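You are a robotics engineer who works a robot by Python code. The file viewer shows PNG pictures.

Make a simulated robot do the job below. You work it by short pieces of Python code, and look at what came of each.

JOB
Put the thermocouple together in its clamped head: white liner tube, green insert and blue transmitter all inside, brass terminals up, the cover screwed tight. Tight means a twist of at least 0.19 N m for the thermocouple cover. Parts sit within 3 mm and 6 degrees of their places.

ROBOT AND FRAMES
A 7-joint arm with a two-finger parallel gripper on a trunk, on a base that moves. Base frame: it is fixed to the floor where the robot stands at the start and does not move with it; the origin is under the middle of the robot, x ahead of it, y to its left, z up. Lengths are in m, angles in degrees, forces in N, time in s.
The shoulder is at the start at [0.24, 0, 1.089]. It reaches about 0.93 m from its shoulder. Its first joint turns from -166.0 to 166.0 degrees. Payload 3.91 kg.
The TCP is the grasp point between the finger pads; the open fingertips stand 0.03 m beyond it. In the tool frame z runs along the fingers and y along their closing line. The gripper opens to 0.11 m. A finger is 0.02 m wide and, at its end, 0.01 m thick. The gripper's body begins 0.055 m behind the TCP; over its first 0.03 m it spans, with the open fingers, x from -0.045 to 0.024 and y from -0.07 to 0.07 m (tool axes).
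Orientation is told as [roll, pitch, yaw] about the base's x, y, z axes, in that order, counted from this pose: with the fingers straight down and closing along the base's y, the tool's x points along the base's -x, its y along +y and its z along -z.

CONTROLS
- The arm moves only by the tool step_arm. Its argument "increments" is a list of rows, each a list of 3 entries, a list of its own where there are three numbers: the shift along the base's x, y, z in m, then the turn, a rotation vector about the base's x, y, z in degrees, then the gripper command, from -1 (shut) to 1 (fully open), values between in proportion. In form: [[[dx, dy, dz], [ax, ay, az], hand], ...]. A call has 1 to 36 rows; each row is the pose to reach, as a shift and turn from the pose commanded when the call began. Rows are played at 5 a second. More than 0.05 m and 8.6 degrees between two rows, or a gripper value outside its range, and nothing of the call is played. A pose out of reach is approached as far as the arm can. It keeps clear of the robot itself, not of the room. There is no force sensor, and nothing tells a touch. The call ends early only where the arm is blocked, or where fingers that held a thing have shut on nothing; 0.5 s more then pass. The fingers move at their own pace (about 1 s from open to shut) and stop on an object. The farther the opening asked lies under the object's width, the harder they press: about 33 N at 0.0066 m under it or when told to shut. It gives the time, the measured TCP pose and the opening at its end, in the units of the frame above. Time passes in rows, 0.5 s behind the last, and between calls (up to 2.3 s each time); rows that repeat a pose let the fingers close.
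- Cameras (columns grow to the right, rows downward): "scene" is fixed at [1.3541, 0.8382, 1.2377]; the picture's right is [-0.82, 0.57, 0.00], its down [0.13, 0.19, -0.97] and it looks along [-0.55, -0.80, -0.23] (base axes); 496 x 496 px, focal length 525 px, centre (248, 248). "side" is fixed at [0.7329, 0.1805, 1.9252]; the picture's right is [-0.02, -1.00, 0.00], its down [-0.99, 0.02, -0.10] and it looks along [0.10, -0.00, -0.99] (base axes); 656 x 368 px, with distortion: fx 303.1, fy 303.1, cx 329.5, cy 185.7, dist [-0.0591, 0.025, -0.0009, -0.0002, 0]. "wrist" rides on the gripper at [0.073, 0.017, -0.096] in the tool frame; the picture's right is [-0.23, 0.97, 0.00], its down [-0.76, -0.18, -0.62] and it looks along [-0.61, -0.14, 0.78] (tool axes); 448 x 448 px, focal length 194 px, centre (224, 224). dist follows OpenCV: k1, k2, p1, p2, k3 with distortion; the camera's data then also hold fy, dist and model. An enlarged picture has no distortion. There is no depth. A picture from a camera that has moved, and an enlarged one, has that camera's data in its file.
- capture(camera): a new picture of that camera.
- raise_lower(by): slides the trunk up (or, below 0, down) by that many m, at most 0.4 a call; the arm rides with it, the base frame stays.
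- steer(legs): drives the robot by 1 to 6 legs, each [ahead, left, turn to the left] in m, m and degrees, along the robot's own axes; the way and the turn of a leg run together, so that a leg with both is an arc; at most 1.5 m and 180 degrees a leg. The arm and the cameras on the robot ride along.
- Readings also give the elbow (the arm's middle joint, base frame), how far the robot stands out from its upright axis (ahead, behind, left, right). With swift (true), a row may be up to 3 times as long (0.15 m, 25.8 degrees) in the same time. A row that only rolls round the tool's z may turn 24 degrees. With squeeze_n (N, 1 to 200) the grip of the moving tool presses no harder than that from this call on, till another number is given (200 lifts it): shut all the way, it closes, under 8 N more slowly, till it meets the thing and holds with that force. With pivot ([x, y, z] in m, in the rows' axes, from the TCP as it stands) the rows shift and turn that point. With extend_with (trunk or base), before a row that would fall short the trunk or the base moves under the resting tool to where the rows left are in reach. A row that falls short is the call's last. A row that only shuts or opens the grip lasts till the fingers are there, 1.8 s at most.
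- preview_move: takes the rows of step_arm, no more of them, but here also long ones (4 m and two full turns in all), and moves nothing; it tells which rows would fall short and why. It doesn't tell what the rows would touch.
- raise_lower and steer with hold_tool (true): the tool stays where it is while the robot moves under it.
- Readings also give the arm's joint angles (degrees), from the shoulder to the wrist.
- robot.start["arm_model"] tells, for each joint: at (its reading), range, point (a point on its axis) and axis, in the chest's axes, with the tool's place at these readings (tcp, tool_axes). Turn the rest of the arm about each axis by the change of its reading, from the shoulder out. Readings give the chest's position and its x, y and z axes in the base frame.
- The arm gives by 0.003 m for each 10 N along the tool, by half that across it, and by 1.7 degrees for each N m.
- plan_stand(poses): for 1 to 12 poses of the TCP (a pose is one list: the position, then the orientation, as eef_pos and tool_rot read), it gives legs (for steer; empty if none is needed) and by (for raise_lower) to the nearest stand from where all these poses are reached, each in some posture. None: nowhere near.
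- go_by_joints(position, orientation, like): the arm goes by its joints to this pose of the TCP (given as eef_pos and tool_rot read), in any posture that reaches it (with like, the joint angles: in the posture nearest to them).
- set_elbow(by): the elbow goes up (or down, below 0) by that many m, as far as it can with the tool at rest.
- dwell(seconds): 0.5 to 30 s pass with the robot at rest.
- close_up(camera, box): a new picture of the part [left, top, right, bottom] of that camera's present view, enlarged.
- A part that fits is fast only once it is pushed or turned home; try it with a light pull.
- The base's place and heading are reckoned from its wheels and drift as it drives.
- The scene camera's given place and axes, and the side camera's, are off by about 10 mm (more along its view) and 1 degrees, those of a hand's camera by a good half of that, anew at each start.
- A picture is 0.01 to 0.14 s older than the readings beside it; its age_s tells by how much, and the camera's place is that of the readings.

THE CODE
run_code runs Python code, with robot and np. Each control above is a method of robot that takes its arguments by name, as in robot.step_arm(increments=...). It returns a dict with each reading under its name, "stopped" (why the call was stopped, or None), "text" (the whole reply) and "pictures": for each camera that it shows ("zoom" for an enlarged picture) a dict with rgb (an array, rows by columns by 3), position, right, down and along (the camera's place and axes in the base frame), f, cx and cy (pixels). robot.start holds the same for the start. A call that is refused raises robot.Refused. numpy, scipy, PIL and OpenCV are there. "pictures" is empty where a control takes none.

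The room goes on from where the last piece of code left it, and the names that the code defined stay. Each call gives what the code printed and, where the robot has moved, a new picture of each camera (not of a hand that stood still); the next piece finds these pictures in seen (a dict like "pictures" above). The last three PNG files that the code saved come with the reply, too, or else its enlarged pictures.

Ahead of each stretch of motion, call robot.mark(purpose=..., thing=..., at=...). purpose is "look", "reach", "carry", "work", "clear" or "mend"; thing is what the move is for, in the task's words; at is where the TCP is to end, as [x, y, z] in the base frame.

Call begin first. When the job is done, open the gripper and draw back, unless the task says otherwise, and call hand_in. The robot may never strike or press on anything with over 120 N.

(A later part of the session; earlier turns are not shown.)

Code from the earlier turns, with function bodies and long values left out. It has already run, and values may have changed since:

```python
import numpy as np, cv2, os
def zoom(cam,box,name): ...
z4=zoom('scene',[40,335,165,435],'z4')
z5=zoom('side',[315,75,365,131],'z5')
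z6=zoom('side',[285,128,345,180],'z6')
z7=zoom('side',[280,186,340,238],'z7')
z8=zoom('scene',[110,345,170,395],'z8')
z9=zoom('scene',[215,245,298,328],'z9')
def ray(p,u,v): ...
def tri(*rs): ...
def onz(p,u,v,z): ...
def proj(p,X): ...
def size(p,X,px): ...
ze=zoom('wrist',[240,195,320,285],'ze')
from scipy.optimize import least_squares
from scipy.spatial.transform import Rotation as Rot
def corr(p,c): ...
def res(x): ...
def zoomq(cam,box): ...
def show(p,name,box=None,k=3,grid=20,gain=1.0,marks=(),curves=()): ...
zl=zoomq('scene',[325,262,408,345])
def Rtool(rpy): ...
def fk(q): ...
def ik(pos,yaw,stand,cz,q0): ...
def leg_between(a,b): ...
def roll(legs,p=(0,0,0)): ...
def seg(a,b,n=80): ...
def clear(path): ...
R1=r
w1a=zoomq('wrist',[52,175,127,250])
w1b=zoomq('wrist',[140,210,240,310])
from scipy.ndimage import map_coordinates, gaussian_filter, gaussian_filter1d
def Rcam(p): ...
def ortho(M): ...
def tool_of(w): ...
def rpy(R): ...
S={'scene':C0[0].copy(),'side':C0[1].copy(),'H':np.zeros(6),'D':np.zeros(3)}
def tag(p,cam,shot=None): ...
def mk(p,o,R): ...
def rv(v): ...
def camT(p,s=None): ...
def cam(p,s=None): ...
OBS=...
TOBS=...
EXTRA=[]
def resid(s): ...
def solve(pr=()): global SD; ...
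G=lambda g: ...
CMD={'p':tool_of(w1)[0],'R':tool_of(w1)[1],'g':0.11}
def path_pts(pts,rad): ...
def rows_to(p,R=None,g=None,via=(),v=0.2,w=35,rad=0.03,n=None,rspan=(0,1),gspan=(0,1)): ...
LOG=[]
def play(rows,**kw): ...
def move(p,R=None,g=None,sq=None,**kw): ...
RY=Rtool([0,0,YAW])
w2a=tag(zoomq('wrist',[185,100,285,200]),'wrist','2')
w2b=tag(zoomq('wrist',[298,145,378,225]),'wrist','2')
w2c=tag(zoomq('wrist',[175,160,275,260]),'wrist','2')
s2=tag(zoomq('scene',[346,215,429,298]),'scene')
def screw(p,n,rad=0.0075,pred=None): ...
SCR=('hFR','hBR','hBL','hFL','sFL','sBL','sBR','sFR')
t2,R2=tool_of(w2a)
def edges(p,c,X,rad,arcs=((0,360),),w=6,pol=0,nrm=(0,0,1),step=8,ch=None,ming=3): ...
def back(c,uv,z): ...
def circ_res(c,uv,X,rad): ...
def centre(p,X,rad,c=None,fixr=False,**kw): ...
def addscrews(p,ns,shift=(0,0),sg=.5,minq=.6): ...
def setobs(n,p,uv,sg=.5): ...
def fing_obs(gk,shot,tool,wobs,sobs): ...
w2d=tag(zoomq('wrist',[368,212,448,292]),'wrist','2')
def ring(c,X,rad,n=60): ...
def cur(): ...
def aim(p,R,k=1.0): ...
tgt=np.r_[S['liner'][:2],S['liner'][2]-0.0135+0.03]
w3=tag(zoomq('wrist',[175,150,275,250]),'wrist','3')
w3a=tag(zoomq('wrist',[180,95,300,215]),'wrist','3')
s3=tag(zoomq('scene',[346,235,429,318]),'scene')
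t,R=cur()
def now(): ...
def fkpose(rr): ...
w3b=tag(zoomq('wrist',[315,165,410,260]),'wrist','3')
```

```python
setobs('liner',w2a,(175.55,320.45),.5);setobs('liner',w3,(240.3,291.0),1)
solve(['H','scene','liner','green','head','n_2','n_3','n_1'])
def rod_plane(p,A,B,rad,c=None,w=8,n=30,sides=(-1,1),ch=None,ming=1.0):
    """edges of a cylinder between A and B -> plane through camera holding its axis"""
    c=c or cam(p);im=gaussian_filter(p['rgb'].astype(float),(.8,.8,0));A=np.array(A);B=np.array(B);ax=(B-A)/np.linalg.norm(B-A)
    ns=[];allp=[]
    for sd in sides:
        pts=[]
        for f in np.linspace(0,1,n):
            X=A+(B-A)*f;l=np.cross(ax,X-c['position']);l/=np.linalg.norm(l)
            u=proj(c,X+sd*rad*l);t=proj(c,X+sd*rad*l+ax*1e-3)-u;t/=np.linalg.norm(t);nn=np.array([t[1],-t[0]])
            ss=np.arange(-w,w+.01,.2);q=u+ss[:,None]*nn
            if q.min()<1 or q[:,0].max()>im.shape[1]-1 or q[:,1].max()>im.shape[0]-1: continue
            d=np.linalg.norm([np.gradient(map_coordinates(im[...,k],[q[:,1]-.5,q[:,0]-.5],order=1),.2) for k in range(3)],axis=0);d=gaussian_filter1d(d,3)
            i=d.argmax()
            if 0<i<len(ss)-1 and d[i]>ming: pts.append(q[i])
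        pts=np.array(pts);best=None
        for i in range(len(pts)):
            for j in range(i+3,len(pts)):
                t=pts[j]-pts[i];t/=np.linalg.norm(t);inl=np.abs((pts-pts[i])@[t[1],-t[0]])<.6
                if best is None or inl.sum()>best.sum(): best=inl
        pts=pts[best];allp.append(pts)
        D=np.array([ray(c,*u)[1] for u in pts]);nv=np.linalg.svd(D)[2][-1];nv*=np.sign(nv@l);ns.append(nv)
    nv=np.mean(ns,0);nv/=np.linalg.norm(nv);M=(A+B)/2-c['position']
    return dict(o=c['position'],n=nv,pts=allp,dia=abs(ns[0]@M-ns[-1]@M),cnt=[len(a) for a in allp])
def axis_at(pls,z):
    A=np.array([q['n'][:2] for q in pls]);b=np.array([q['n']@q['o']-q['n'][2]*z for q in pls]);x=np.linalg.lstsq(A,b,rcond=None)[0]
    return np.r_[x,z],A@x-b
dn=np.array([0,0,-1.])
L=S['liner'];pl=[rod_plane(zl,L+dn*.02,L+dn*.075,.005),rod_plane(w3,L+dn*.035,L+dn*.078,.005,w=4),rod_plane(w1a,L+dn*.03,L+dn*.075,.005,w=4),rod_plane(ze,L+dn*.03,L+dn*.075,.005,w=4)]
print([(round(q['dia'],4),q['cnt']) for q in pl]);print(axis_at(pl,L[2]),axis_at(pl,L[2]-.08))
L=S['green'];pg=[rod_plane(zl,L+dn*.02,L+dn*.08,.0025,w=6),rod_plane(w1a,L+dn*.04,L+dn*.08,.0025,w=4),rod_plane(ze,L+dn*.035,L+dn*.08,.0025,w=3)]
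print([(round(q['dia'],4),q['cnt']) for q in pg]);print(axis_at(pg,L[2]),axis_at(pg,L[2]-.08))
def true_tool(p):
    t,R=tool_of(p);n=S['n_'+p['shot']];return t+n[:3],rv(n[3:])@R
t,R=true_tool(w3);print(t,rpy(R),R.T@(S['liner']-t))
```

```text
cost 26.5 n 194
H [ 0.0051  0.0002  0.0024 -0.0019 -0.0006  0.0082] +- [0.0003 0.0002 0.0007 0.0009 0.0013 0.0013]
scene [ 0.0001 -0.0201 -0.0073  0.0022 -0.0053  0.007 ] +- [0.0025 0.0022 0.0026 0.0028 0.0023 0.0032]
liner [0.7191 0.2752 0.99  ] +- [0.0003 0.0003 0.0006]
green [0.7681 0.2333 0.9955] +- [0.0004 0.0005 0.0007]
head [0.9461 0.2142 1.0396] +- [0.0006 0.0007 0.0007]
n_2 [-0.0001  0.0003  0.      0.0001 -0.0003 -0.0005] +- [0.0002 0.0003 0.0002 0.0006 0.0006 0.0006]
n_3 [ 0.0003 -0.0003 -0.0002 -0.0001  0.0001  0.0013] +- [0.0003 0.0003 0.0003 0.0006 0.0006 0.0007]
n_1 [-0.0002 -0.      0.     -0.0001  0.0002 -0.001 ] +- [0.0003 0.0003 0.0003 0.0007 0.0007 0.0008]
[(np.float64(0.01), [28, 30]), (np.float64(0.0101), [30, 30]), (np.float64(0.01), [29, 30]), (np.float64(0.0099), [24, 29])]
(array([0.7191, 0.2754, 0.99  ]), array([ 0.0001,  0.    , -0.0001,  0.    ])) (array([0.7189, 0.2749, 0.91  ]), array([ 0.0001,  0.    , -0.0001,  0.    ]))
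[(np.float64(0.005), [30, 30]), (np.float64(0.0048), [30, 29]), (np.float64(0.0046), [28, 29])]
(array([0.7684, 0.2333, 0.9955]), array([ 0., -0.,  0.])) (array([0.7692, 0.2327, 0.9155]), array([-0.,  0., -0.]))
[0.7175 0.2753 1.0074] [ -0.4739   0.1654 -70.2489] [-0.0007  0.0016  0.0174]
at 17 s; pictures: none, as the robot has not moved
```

```python
robot.mark(purpose='reach',thing='white liner tube',at=[0.7191,0.2752,1.0065])
rows=rows_to(CMD['p']+[0.0012,0.0,-0.0008],RY,g=0.027,n=2)
rows.append([rows[-1][0],rows[-1][1],-1])
r=play(rows,squeeze_n=20)
print(fkpose(r));now()
w4=tag(zoomq('wrist',[175,150,275,250]),'wrist');s4=tag(zoomq('scene',[346,255,429,338]),'scene')
show(w4,'a',k=2,gain=1.2,curves=[ring(cam(w4),S['liner'],.0045),ring(cam(w4),S['liner'],.0085)]);show(s4,'b',k=2,gain=1.6)
```

```text
clock: 18.3 | eef_pos: [0.7214, 0.2772, 1.0041] | tool_rot: [0.1, -0.2, -70.2] | finger_gap: 0.0186 | joint angles: [100.0, 95.3, -85.0, 120.2, -82.8, 91.5, -144.8] | elbow: [0.4464, 0.5135, 1.1945] | joints allow a turn about the tool's z of: [230.0, -20.0] | chest position: [0.7017, 0.775, 1.1578]
  stopped None cmd [0.7212 0.2757 1.0049] [  0.   0. -70.] cam-tcp [0.7197 0.2755 1.0048] [  0.1   -0.08 -70.25]
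(array([0.721 , 0.2771, 1.0038]), array([  0.1598,  -0.0587, -70.3123]))
now [0.7197 0.2755 1.0048] [  0.1   -0.08 -70.25] taken
at 18 s; pictures: scene, wrist, side, a.png, b.png
```

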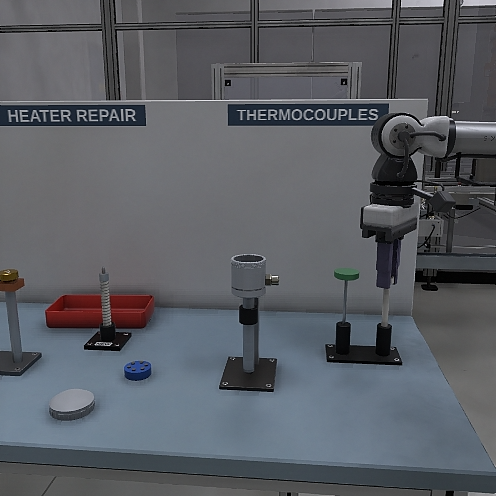

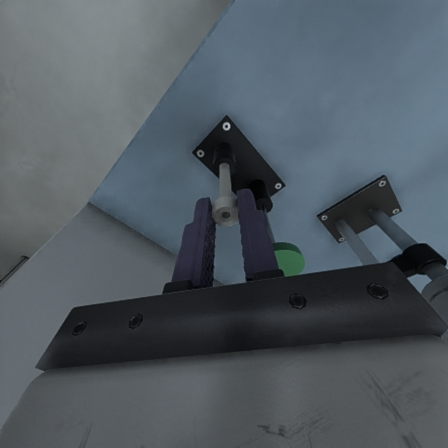

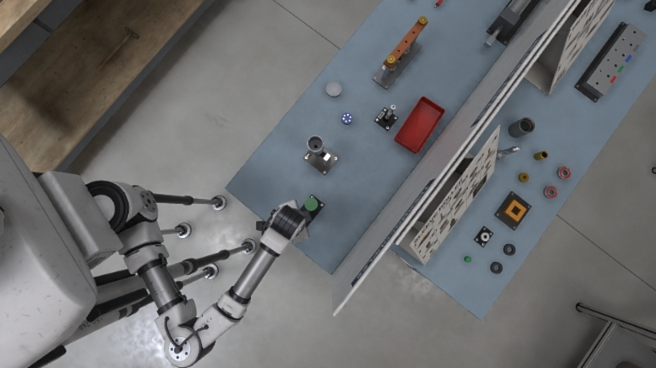

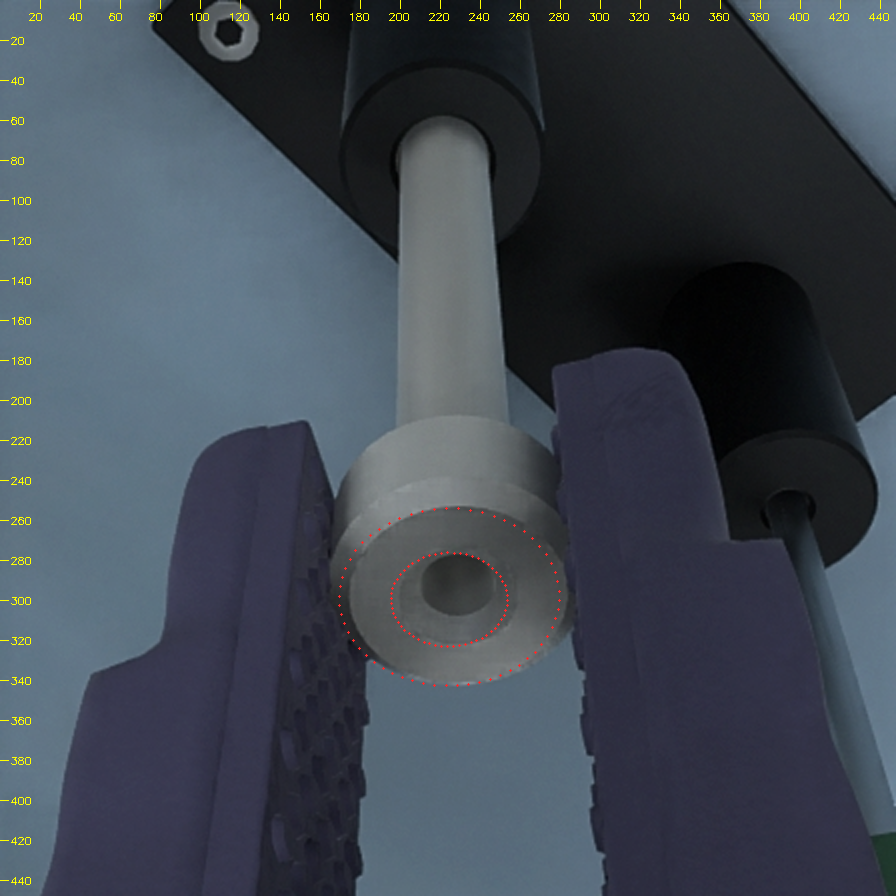

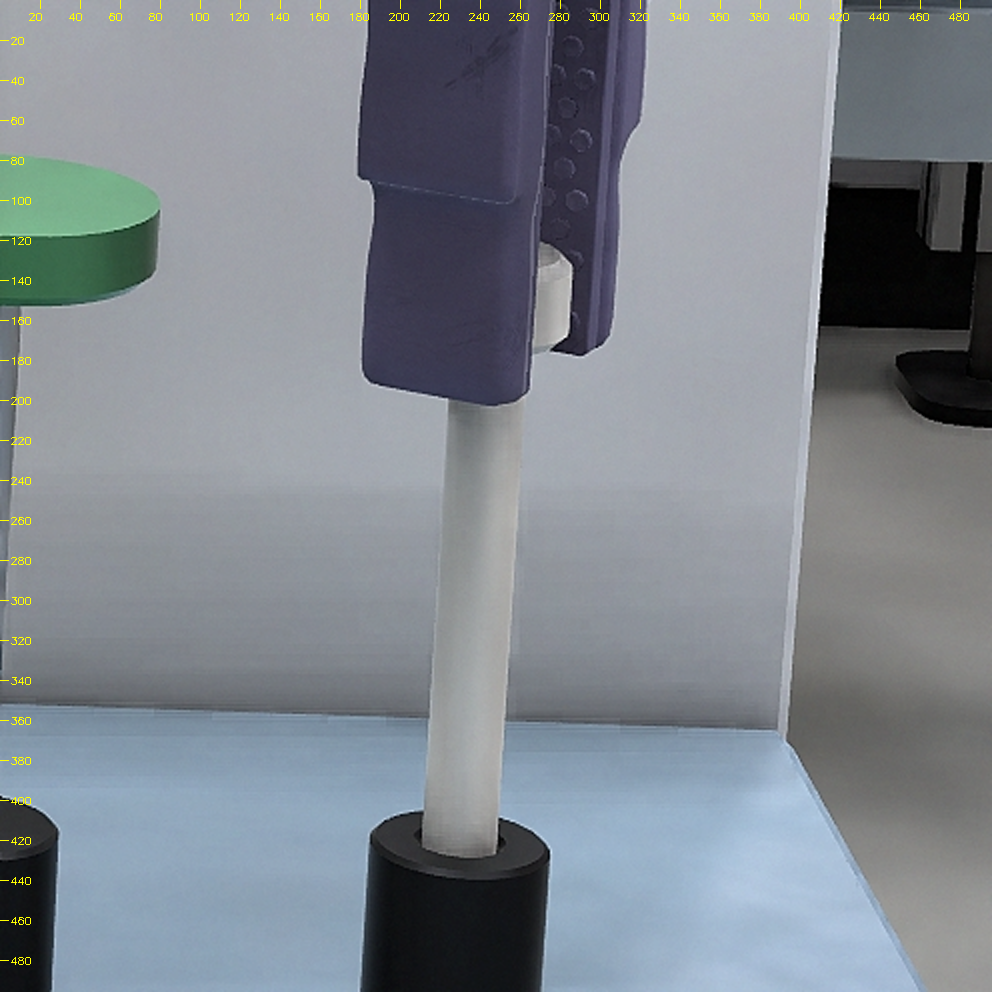

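```python
BIAS=np.array([0.001,0.0005,0])
tgt=np.r_[S['head'][:2],1.203]
robot.mark(purpose='carry',thing='white liner tube',at=tgt.tolist())
up=np.r_[CMD['p'][:2]-[0.001,0],1.225]
rows=rows_to(tgt+BIAS,RY,via=[up],rad=0.07,v=0.12)
print(len(rows),robot.preview_move(increments=rows)['text'])
r=play(rows);print(fkpose(r));now()
```

```text
24 every row is in reach
clock: 23.4 | eef_pos: [0.9474, 0.2164, 1.2022] | tool_rot: [0.1, -0.2, -70.2] | finger_gap: 0.0185 | joint angles: [60.6, 113.2, -76.1, 87.0, -66.8, 103.8, -133.3] | elbow: [0.6445, 0.3841, 1.3081] | joints allow a turn about the tool's z of: [310.0, -40.0] | chest position: [0.7018, 0.7749, 1.1578]
  stopped None cmd [0.9471 0.2147 1.203 ] [  0.   0. -70.] cam-tcp [0.9466 0.215  1.2034] [  0.08  -0.13 -70.25]
(array([0.949 , 0.2155, 1.2027]), array([  0.1319,  -0.0846, -70.1998]))
now [0.9466 0.215  1.2034] [  0.08  -0.13 -70.25] taken
at 23 s; pictures: scene, wrist, side
```

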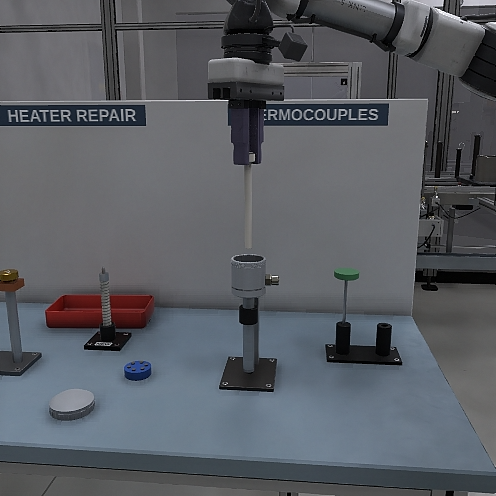

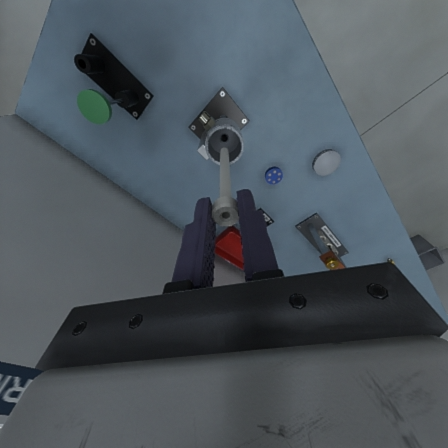

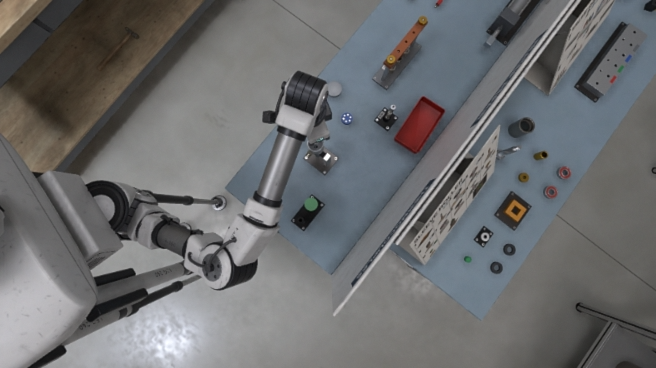

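```python
w5=tag(zoomq('wrist',[182,85,267,170]),'wrist','5');w5a=tag(zoomq('wrist',[65,30,165,130]),'wrist','5');w5b=tag(zoomq('wrist',[260,125,350,215]),'wrist','5');w5c=tag(zoomq('wrist',[178,138,273,233]),'wrist','5')
s5=tag(zoomq('scene',[207,205,290,288]),'scene');s5a=tag(zoomq('scene',[185,145,311,271]),'scene')
addscrews(w5,['hFR','hBR','hFL']);addscrews(w5a,['sFR','sFL','sBL'])
show(w5,'a',[100,170,350,440],k=4,gain=1.3,grid=10,curves=[ring(cam(w5),S['head'],.0215),ring(cam(w5),S['head']+dn*.038,.007,24)])
show(s5,'b',k=2,gain=1.6)
show(w5b,'c',k=2,gain=1.3,curves=[ring(cam(w5b),S['blue'],.02),ring(cam(w5b),S['cover'],.029)])
```

```text
hFR [213.6  47.3] [-1.  -5.1] 0.96
   hBR [ 59.9 224.5] [-1.7 -4.6] 0.97
   hFL [328.5 190.8] [-0.9 -4.2] 0.97
   sFR [124.4  53.3] [-2.8 -6.4] 0.98
   sFL [369.6 296.1] [-2.  -4.9] 0.98
   sBL [314.6 377.8] [-2.3 -4.5] 0.97
at 23 s; pictures: a.png, b.png, c.png
```

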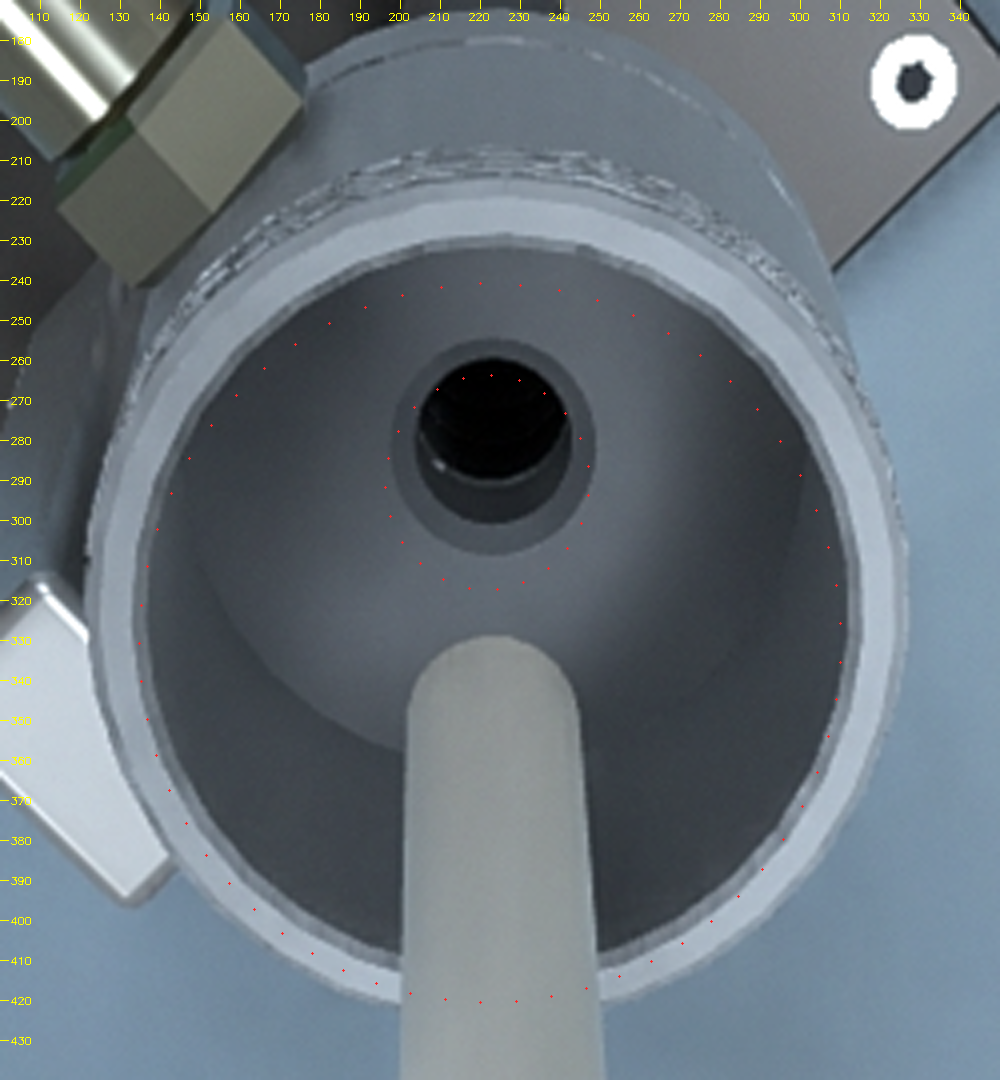

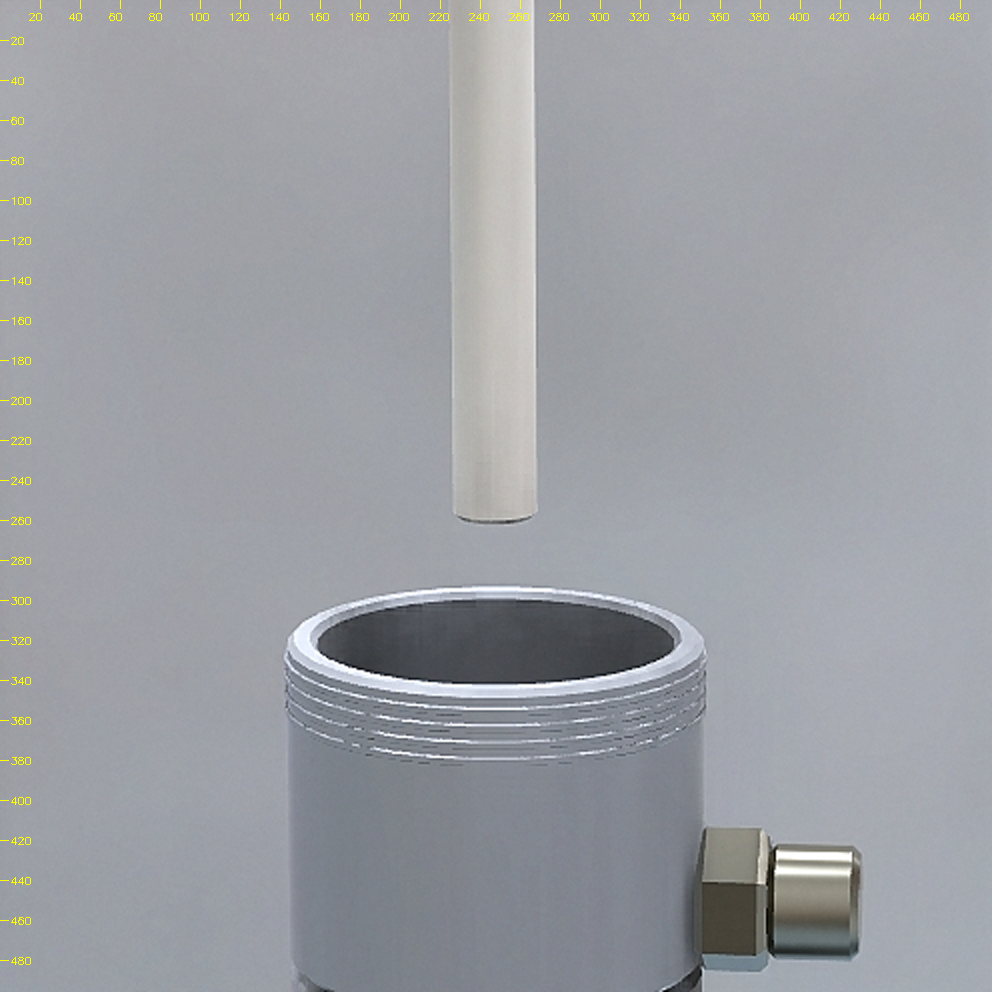

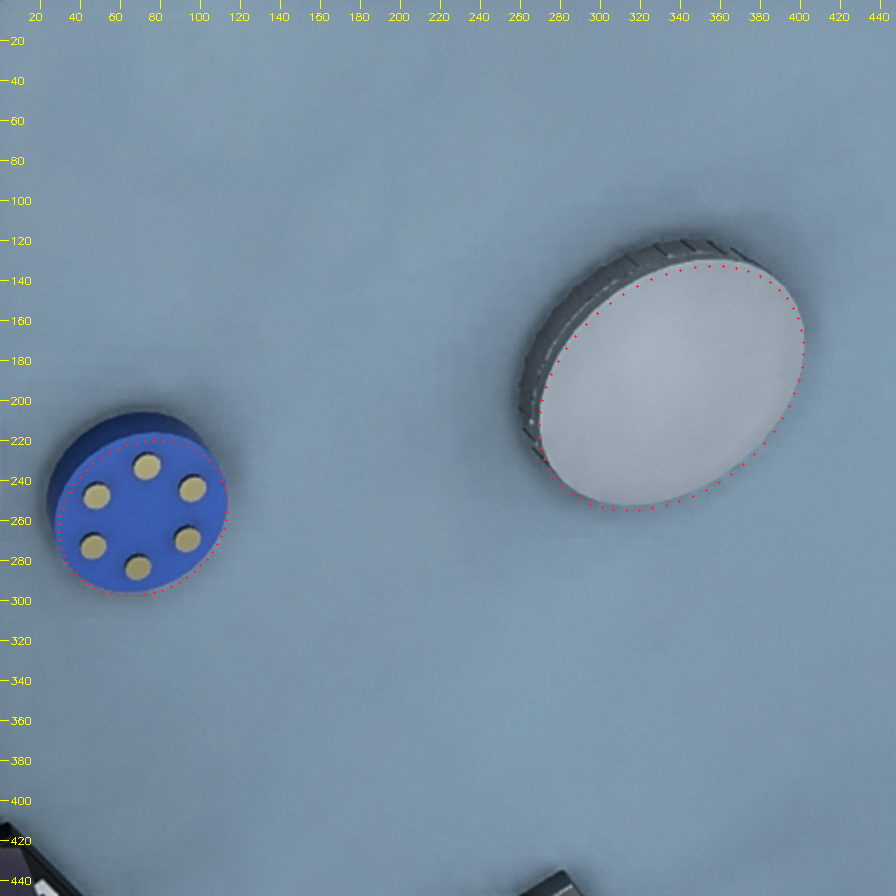

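```python
def resid(s):
    r=[];cc={}
    def cm(p):
        if id(p) not in cc: cc[id(p)]=cam(p,s)
        return cc[id(p)]
    for n,p,u,v,sg in OBS: r.append((proj(cm(p),s[n][:3])-[u,v])/sg)
    for X,p,u,v in TOBS:
        X=np.array(X);r.append((proj(camT(p,s),X+np.sign(X)*s['fing'])-[u,v])/1.0)
    r.append((s['fing']-[0,.0008,0])/[.0005,.0004,.0005])
    for k in('scene','side'): r+= [s[k][:3]/[.015,.015,.008],s[k][3:]/np.radians([.7,.7,1.2])]
    r+=[s['H'][:3]/.004,s['H'][3:]/np.radians(.45),s['D']/[.015,.015,.02]]
    for k in s:
        if k.startswith('n_'): r+=[s[k][:3]/.0008,s[k][3:]/np.radians(.1)]
    zs=np.array([s[n][2] for n in SCR]);r.append((zs-zs.mean())/0.0001)
    for f in EXTRA: r.append(np.atleast_1d(f(s,cm)))
    return np.concatenate(r)
def addcirc(n,p,rad,pred=None,sg=.4,**kw):
    X=S[n] if pred is None else onz(cam(p),*pred,S[n][2])
    o=centre(p,X,rad,**kw);print(n,o['uv'].round(1),(o['uv']-proj(cam(p),S[n])).round(1),'r',round(o['rad'],5),'rms',round(o['rms'],2),len(o['pts']))
    setobs(n,p,o['uv'],sg);return o
setobs('head',w5,(224.6,321.3),.5)
o=addcirc('head',w5,.0223,pred=(224.6,322),w=1.6,pol=1,ming=2)
setobs('head',z9,(200,80.5),.5);setobs('head',z6,(330,110.2),.6)
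S['bore']=S['head']+dn*.038
addcirc('bore',w5,.007,pred=(223,282),w=2,pol=1,ming=1);addcirc('bore',z6,.007,pred=(334.5,132),w=2,pol=1,ming=1)
EXTRA.append(lambda s,cm:(s['bore'][:2]-s['head'][:2])/.00005)
addcirc('blue',w5b,.02,pred=(70.5,256),w=3,ch=(-.3,.5,.8));addcirc('blue',z5,.02,w=2,ch=(-.3,.5,.8));addcirc('blue',z8,.02,w=3,ch=(-.3,.5,.8),ming=1,sg=.7)
addcirc('cover',w5b,.029,pred=(336,191),w=3);addcirc('cover',z5,.029,w=2);addcirc('cover',z4,.029,w=3);addcirc('cover',w1b,.029,w=2)
gch=(-.5,1,-.2)
addcirc('green',w5a,.02,pred=proj(cam(w5a),S['green'])+[-3,-8],w=4,ch=gch);addcirc('green',z7,.02,w=3,ch=gch);addcirc('green',zl,.02,w=3,ch=gch,ming=1);addcirc('green',w1a,.02,w=3,ch=gch);addcirc('green',ze,.02,w=3,ch=gch)
solve(['H','scene','liner','green','head','bore','blue','cover','sFR','n_1','n_2','n_3','n_5'])
def held_axis(pw,ps,rad,z0,z1,w=8,ws=8):
    t,R=true_tool(pw);A=t+R@[0,0,z0];B=t+R@[0,0,z1]
    pl=[rod_plane(pw,A,B,rad,w=w),rod_plane(ps,A,B,rad,w=ws)]
    print([(round(q['dia'],4),q['cnt']) for q in pl])
    for z in(t[2]-.02,B[2],S['bore'][2]): print('z',round(z,4),'axis-head mm',((axis_at(pl,z)[0]-S['head'])[:2]*1000).round(2))
    print('tool',t,rpy(R).round(2));return pl
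pl=held_axis(w5c,s5a,.005,.045,.14)
tipray=[ray(cam(s5),247.5,256)]
print('tip from scene',tipray[0][0]+tipray[0][1]*np.linalg.norm((S['head']-tipray[0][0])[:2])/np.linalg.norm(tipray[0][1][:2]))
```

```text
head [224.3 323.2] [  1.7 -12.4] r 0.02206 rms 0.66 20
bore [223.3 282.1] [ 1.4 -9. ] r 0.00702 rms 0.11 45
bore [334.4 132.3] [-0.9 -0.9] r 0.00703 rms 0.07 39
blue [ 70.8 257.6] [-0.8 -2.7] r 0.0207 rms 0.93 45
blue [373.4 288. ] [0.2 0.4] r 0.02051 rms 0.49 45
blue [228.8 220.3] [-0.6 -0.3] r 0.02055 rms 1.02 44
cover [335.1 193.5] [ 0.2 -3.3] r 0.02902 rms 0.13 45
cover [287.7  90.8] [-0.6 -0.4] r 0.02904 rms 0.17 45
cover [126.2 308. ] [-0.4 -0.9] r 0.02914 rms 0.51 37
cover [375.5 215.3] [ 0.7 -0. ] r 0.02896 rms 0.15 45
green [127.5 348.8] [-3.2 -7.1] r 0.02003 rms 0.27 45
green [335.9 128.9] [-0.4 -0.7] r 0.02014 rms 0.33 45
green [129.9  55.4] [-0.5 -2.2] r 0.02 rms 0.51 45
green [194.8 375.5] [0.1 0.9] r 0.02011 rms 0.25 45
green [234.2 350.8] [0.2 0.7] r 0.02007 rms 0.27 45
cost 27.3 n 228
H [ 0.005  -0.0003  0.0021 -0.0038  0.0012  0.0053] +- [0.0003 0.0003 0.0007 0.0013 0.0015 0.0016]
scene [-0.0022 -0.0192 -0.0079  0.0022 -0.0051  0.0091] +- [0.002  0.0019 0.0022 0.0025 0.0017 0.0025]
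liner [0.7192 0.2761 0.9902] +- [0.0005 0.0006 0.0008]
green [0.7686 0.2344 0.9962] +- [0.0005 0.0006 0.0008]
head [0.9466 0.2166 1.04  ] +- [0.0005 0.0007 0.0008]
bore [0.9466 0.2165 1.0025] +- [0.0005 0.0007 0.001 ]
blue [1.0795 0.1079 0.8645] +- [0.0008 0.001  0.001 ]
cover [1.192  0.1518 0.8644] +- [0.0009 0.0011 0.0011]
sFR [0.7186 0.3052 0.8567] +- [0.0006 0.0006 0.0009]
n_1 [-0.0007 -0.0001  0.0003 -0.0005  0.0008 -0.0027] +- [0.0008 0.0007 0.0007 0.0013 0.0012 0.0013]
n_2 [-0.      0.001  -0.0001 -0.0006 -0.0001 -0.0006] +- [0.0005 0.0006 0.0005 0.0012 0.0011 0.0011]
n_3 [ 0.0005  0.0002 -0.0005 -0.0003 -0.0002  0.0022] +- [0.0005 0.0006 0.0005 0.0013 0.0012 0.0011]
n_5 [ 0.0002 -0.0011 -0.0001  0.0016 -0.0004  0.001 ] +- [0.0006 0.0006 0.0005 0.0013 0.0011 0.0011]
[(np.float64(0.0101), [30, 29]), (np.float64(0.0099), [25, 30])]
z 1.1833 axis-head mm [-0.09 -0.89]
z 1.0633 axis-head mm [-0.26 -0.81]
z 1.0025 axis-head mm [-0.34 -0.78]
tool [0.9468 0.2139 1.2033] [  0.13  -0.06 -70.19]
tip from scene [0.9467 0.2165 1.0556]
at 23 s; pictures: none, as the robot has not moved
```

```python
robot.mark(purpose='carry',thing='white liner tube',at=[0.9466,0.2165,1.154])
r=move(CMD['p']+[0.0005,0.0007,-0.0495],v=0.05);print(fkpose(r));now()
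w6=tag(zoomq('wrist',[182,100,267,185]),'wrist','6');w6c=tag(zoomq('wrist',[178,138,273,233]),'wrist','6');w6a=tag(zoomq('wrist',[40,25,160,145]),'wrist','6');w6b=tag(zoomq('wrist',[260,125,370,235]),'wrist','6')
s6=tag(zoomq('scene',[200,175,296,271]),'scene')
S['n_6']=S['n_5'].copy()
show(w6,'a',[90,150,360,440],k=3,gain=1.3,grid=10,curves=[ring(cam(w6),S['head'],.0222),ring(cam(w6),S['bore'],.007,24)])
```

```text
clock: 25.1 | eef_pos: [0.9462, 0.2157, 1.1537] | tool_rot: [0.1, -0.2, -70.3] | finger_gap: 0.0185 | joint angles: [62.0, 109.5, -78.7, 92.2, -69.8, 99.8, -131.5] | elbow: [0.6288, 0.3787, 1.2851] | joints allow a turn about the tool's z of: [310.0, -40.0] | chest position: [0.7017, 0.7749, 1.1578]
  stopped None cmd [0.9476 0.2154 1.1535] [  0.   0. -70.] cam-tcp [0.9466 0.2148 1.1548] [ -0.03  -0.13 -70.25]
(array([0.9479, 0.2162, 1.1534]), array([  0.0512,  -0.0843, -70.2363]))
now [0.9466 0.2148 1.1548] [ -0.03  -0.13 -70.25] taken
at 25 s; pictures: scene, wrist, side, a.png
```

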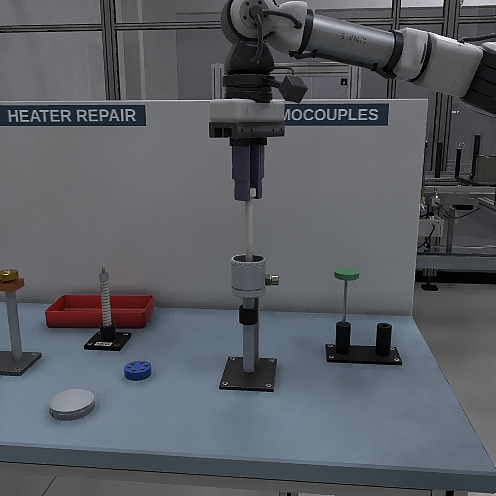

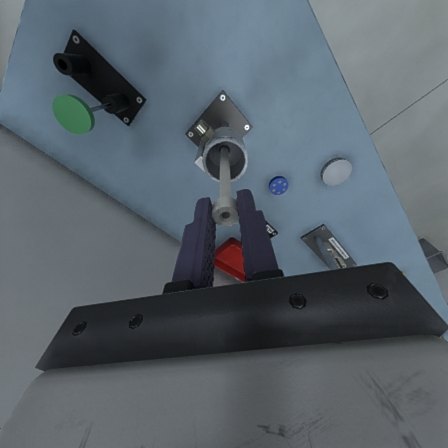

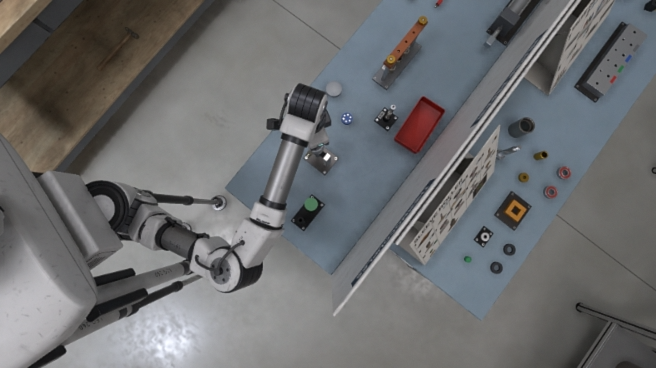

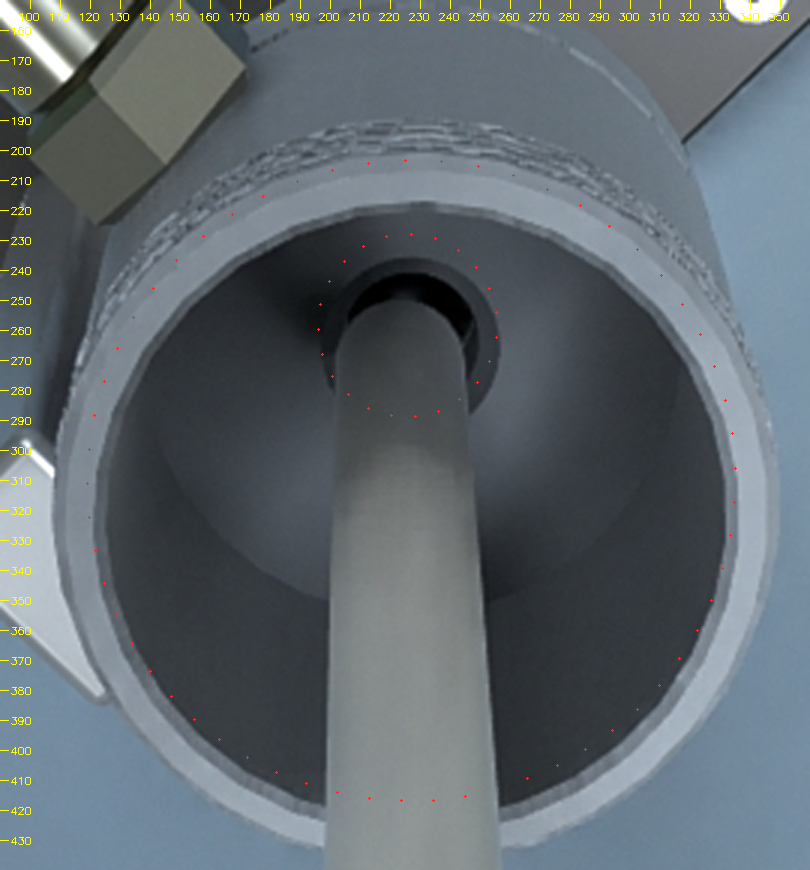

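```python
def pnp(shot):
    k='n_'+shot;ob=[o for o in OBS if o[1].get('shot')==shot]
    def f(x):
        s=dict(S);s[k]=x
        return np.concatenate([(proj(cam(p,s),S[n])-[u,v])/sg for n,p,u,v,sg in ob]+[x[:3]/.001,x[3:]/np.radians(.15)])
    o=least_squares(f,S[k],loss='soft_l1',x_scale=1e-3);S[k]=o.x;print('pnp',o.x,'res',o.fun[:-6].round(1))
addscrews(w6a,['sFR','sFL','sBL'],(0,4));addscrews(w6,['hFL','hBR'],(0,5))
pnp('6')
addcirc('cover',w6b,.029,w=3);addcirc('green',w6a,.02,w=4,ch=gch)
addcirc('head',w6,.0222,w=1.6,pol=1,ming=2);addcirc('bore',w6,.007,w=2,pol=1,ming=1,arcs=[(170,390)],fixr=True)
pnp('6')
pl=held_axis(w6c,s6,.005,.045,.11)
```

```text
sFR [134.5  54.1] [1.  5.8] 0.97
   sFL [370.7 280.6] [0.5 4.6] 0.97
   sBL [321.8 355. ] [0.6 4.1] 0.97
   hFL [342.3 145.2] [-0.1  5.6] 0.96
   hBR [ 45.6 181.7] [0.3 5.3] 0.97
pnp [ 0.      0.0007 -0.0007  0.001  -0.0003  0.0007] res [ 0.1 -0.   0.1 -0.1 -0.   0.2 -0.2 -0.3  0.   0.1]
cover [314.6 196.9] [-0.5 -0.3] r 0.02886 rms 0.23 45
green [119.9 339.3] [0.6 0.1] r 0.01995 rms 0.24 45
head [228.8 329.8] [1.7 3.3] r 0.02221 rms 0.17 41
bore [226.9 266.6] [ 1.1 -0.8] r 0.007 rms 0.1 23
pnp [-0.0005  0.0008 -0.0005  0.0008 -0.0019  0.001 ] res [-0.2 -0.4  0.2 -0.1 -0.   0.2 -0.  -0.2  0.3  0.2  0.1  0.1  0.1  0.4 -0.3 -7.5  0.   2.5]
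[(np.float64(0.0101), [29, 29]), (np.float64(0.0099), [23, 30])]
z 1.1342 axis-head mm [-0.67  0.12]
z 1.0442 axis-head mm [-0.75 -0.05]
z 1.0025 axis-head mm [-0.79 -0.13]
tool [0.9461 0.2156 1.1542] [  0.09  -0.13 -70.19]
at 25 s; pictures: none, as the robot has not moved
```

```python
robot.mark(purpose='carry',thing='white liner tube',at=[0.9466,0.2165,1.072])
p0=CMD['p'].copy()
r=move(p0+[0.0008,0.0001,-0.0820],via=[p0+[0.0008,0.0001,-0.003]],rad=0.002,v=0.04);print(fkpose(r));now()
w7=tag(zoomq('wrist',[170,135,290,255]),'wrist','7');s7=tag(zoomq('scene',[207,215,290,298]),'scene')
show(w7,'a',k=2,gain=1.3);show(s7,'b',k=2,gain=1.6)
```

```text
clock: 28.2 | eef_pos: [0.9467, 0.2179, 1.0713] | tool_rot: [0.1, -0.2, -70.2] | finger_gap: 0.0184 | joint angles: [63.0, 103.5, -84.4, 98.1, -75.8, 93.3, -129.2] | elbow: [0.6216, 0.3688, 1.2444] | joints allow a turn about the tool's z of: [310.0, -40.0] | chest position: [0.7018, 0.7749, 1.1578]
  stopped None cmd [0.9484 0.2155 1.0715] [  0.   0. -70.] cam-tcp [0.9485 0.2164 1.0709] [  0.06  -0.21 -70.16]
(array([0.9492, 0.217 , 1.0708]), array([  0.1695,  -0.1059, -70.2509]))
now [0.9485 0.2164 1.0709] [  0.06  -0.21 -70.16] taken
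at 28 s; pictures: scene, wrist, side, a.png, b.png
```

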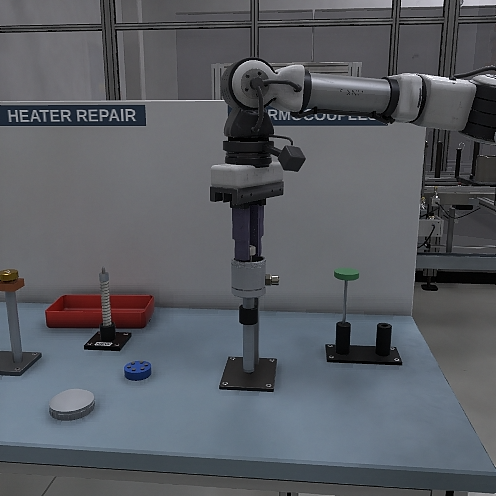

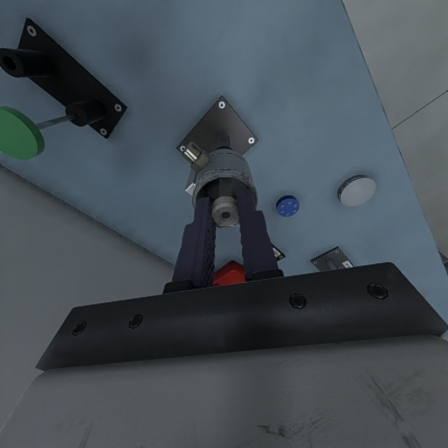

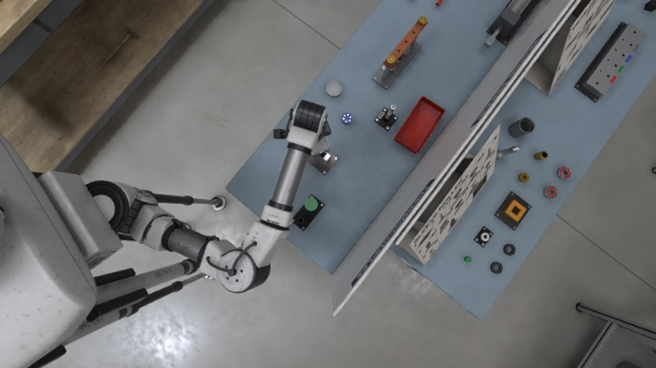

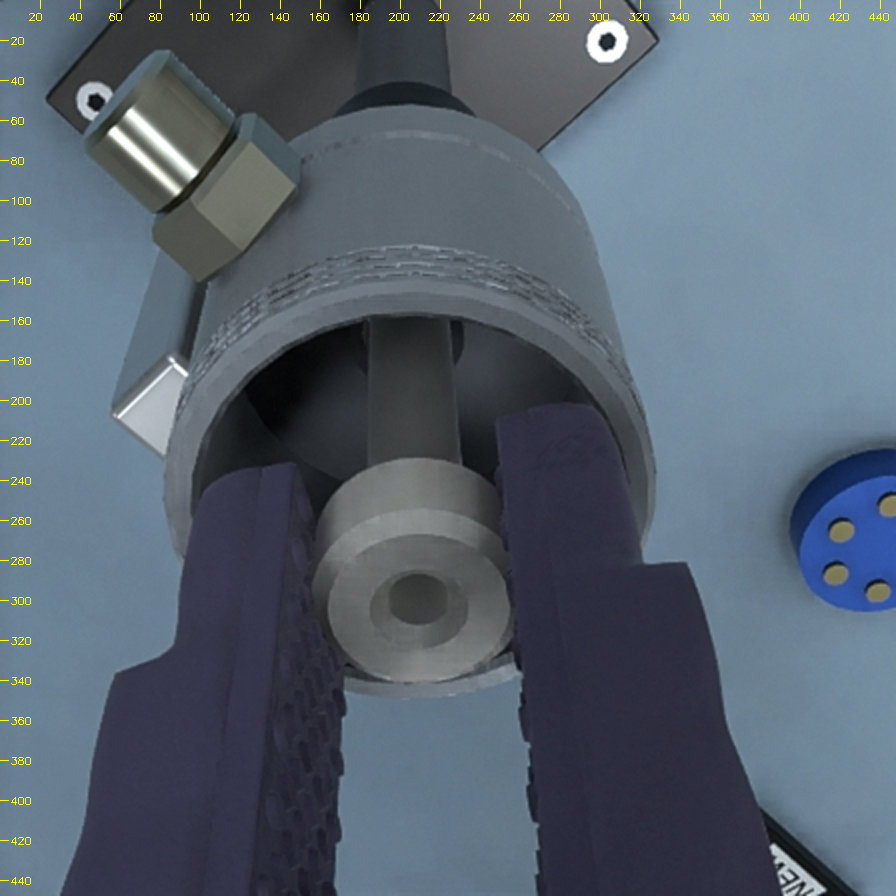

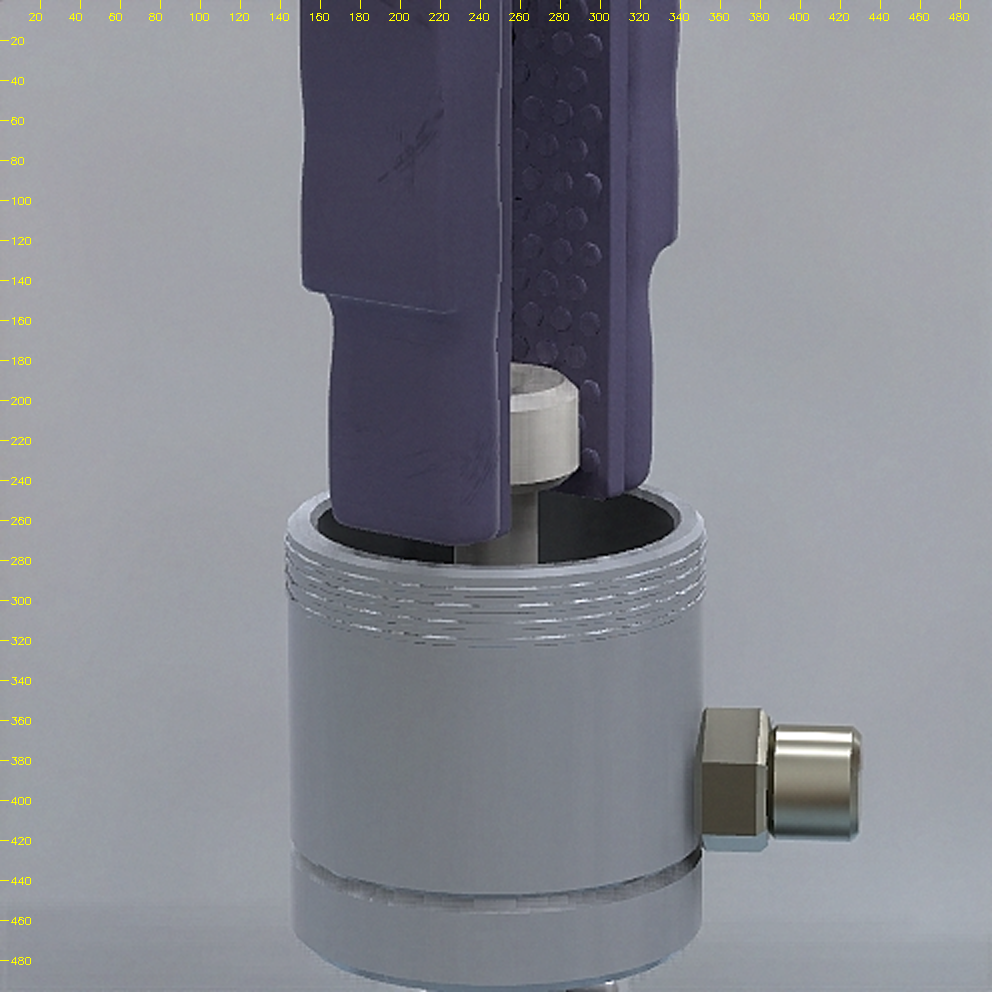

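```python
HEADCMD=CMD['p'].copy()
robot.mark(purpose='clear',thing='white liner tube',at=[0.9466,0.2165,1.072])
r=play([[[0,0,0.0003],[0,0,0],G(0.027)]])
w8=tag(zoomq('wrist',[170,135,290,255]),'wrist','8');w8a=tag(zoomq('wrist',[15,15,145,145]),'wrist','8');w8b=tag(zoomq('wrist',[270,140,385,255]),'wrist','8');w8c=tag(zoomq('wrist',[180,85,265,170]),'wrist','8')
addscrews(w8a,['sFR','sFL','sBL']);addscrews(w8c,['hFL','hFR']);pnp('8')
addcirc('cover',w8b,.029,w=3);pnp('8')
show(w8,'a',[70,130,340,360],k=3,gain=1.8,curves=[ring(cam(w8),S['head'],.0222),ring(cam(w8),S['bore']-dn*.012,.0045,24),ring(cam(w8),S['bore']-dn*.012,.0085,24)])
```

```text
clock: 28.9 | eef_pos: [0.9467, 0.218, 1.0712] | tool_rot: [0.1, -0.2, -70.2] | finger_gap: 0.0274 | joint angles: [63.0, 103.5, -84.4, 98.1, -75.8, 93.3, -129.2] | elbow: [0.6223, 0.3699, 1.2462] | joints allow a turn about the tool's z of: [310.0, -40.0] | chest position: [0.7017, 0.7749, 1.1578]
  stopped None cmd [0.9484 0.2155 1.0718] [  0.   0. -70.] cam-tcp [0.9485 0.2165 1.0709] [  0.06  -0.21 -70.15]
   sFR [56.9 54.9] [4.7 1.1] 0.96
   sFL [355.2 320.2] [3.1 0.4] 0.98
   sBL [304.6 402.7] [3.1 0.1] 0.98
   hFL [375.7 293.1] [ 3.2 -0. ] 0.96
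   hFR [220.5 105.8] [3.9 0.5] 0.94
pnp [-0.0008  0.      0.0004  0.      0.0009 -0.0002] res [-0.   0.   0.1 -0.2 -0.   0.   0.1  0.2 -0.2 -0.2]
cover [342.4 207.4] [-0.5 -0.4] r 0.02886 rms 0.14 45
pnp [-0.001   0.0001  0.0006 -0.      0.     -0.0001] res [-0.1  0.   0.2 -0.1  0.   0.1 -0.1  0.  -0.2 -0.1  0.1  0.2]
at 29 s; pictures: scene, wrist, side, a.png
```

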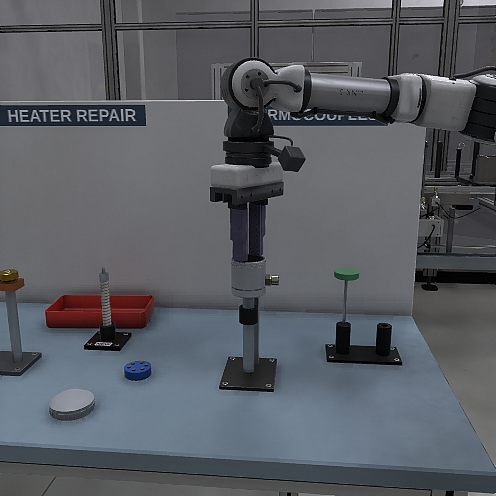

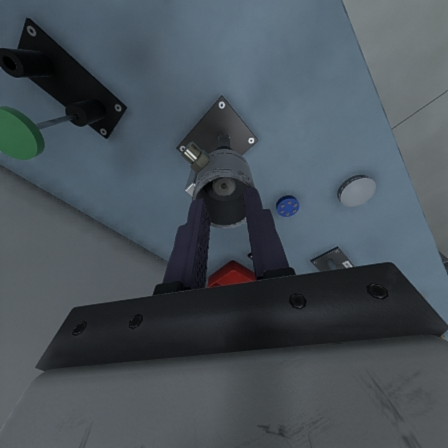

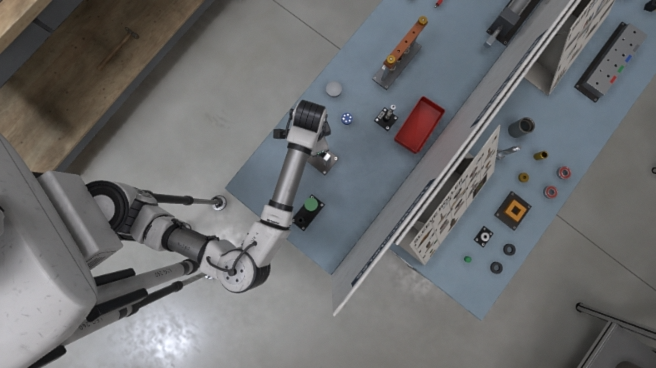

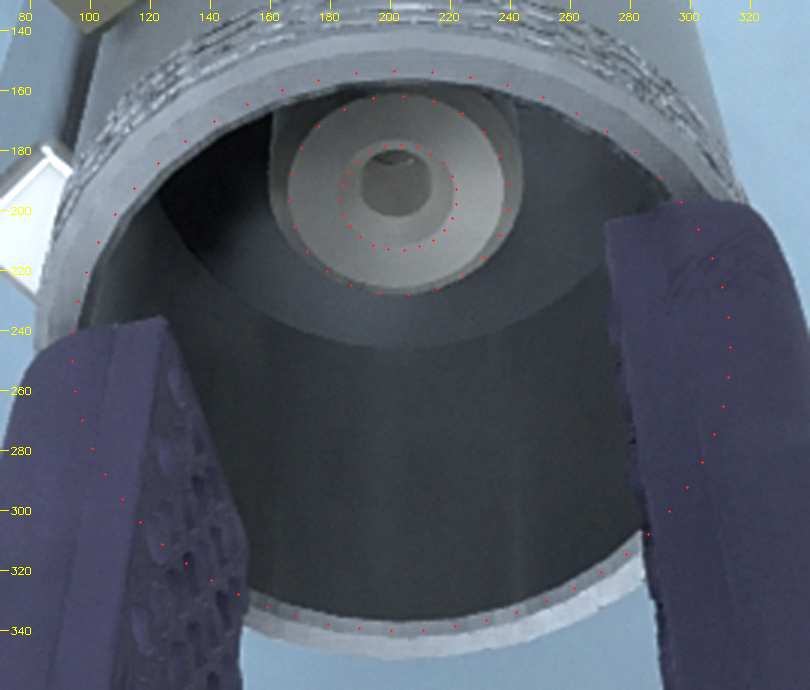

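```python
BIAS=np.array([0.0013,-0.0007,0])
tgt=S['green']+[0,0,0.022]
robot.mark(purpose='reach',thing='green insert',at=tgt.tolist())
p0=CMD['p'].copy();p1=tgt+BIAS
r=move(p1,RY,g=0.058,via=[p0+[0,0,.022],np.r_[p1[:2],1.075]],rad=[0.018,0.025],v=0.13,gspan=(.08,.6));print(fkpose(r))
w9=tag(zoomq('wrist',[170,135,290,255]),'wrist','9');w9a=tag(zoomq('wrist',[125,65,285,225]),'wrist','9');s9=tag(zoomq('scene',[305,245,388,328]),'scene')
show(w9,'a',k=2,gain=1.3,curves=[ring(cam(w9),S['green'],.02)]);show(s9,'b',k=2,gain=1.6)
```

```text
clock: 31.9 | eef_pos: [0.7686, 0.2341, 1.0171] | tool_rot: [-0.1, -0.2, -70.3] | finger_gap: 0.0578 | joint angles: [89.4, 97.9, -85.5, 111.9, -81.1, 91.1, -142.5] | elbow: [0.4848, 0.4591, 1.2084] | joints allow a turn about the tool's z of: [190.0, -30.0] | chest position: [0.7017, 0.7749, 1.1578]
  stopped None cmd [0.7699 0.2337 1.0182] [  0.   0. -70.] cam-tcp [0.7682 0.2336 1.0192] [ -0.22  -0.23 -70.39]
(array([0.7702, 0.235 , 1.0181]), array([ -0.0254,  -0.1435, -70.245 ]))
at 32 s; pictures: scene, wrist, side, a.png, b.png
```

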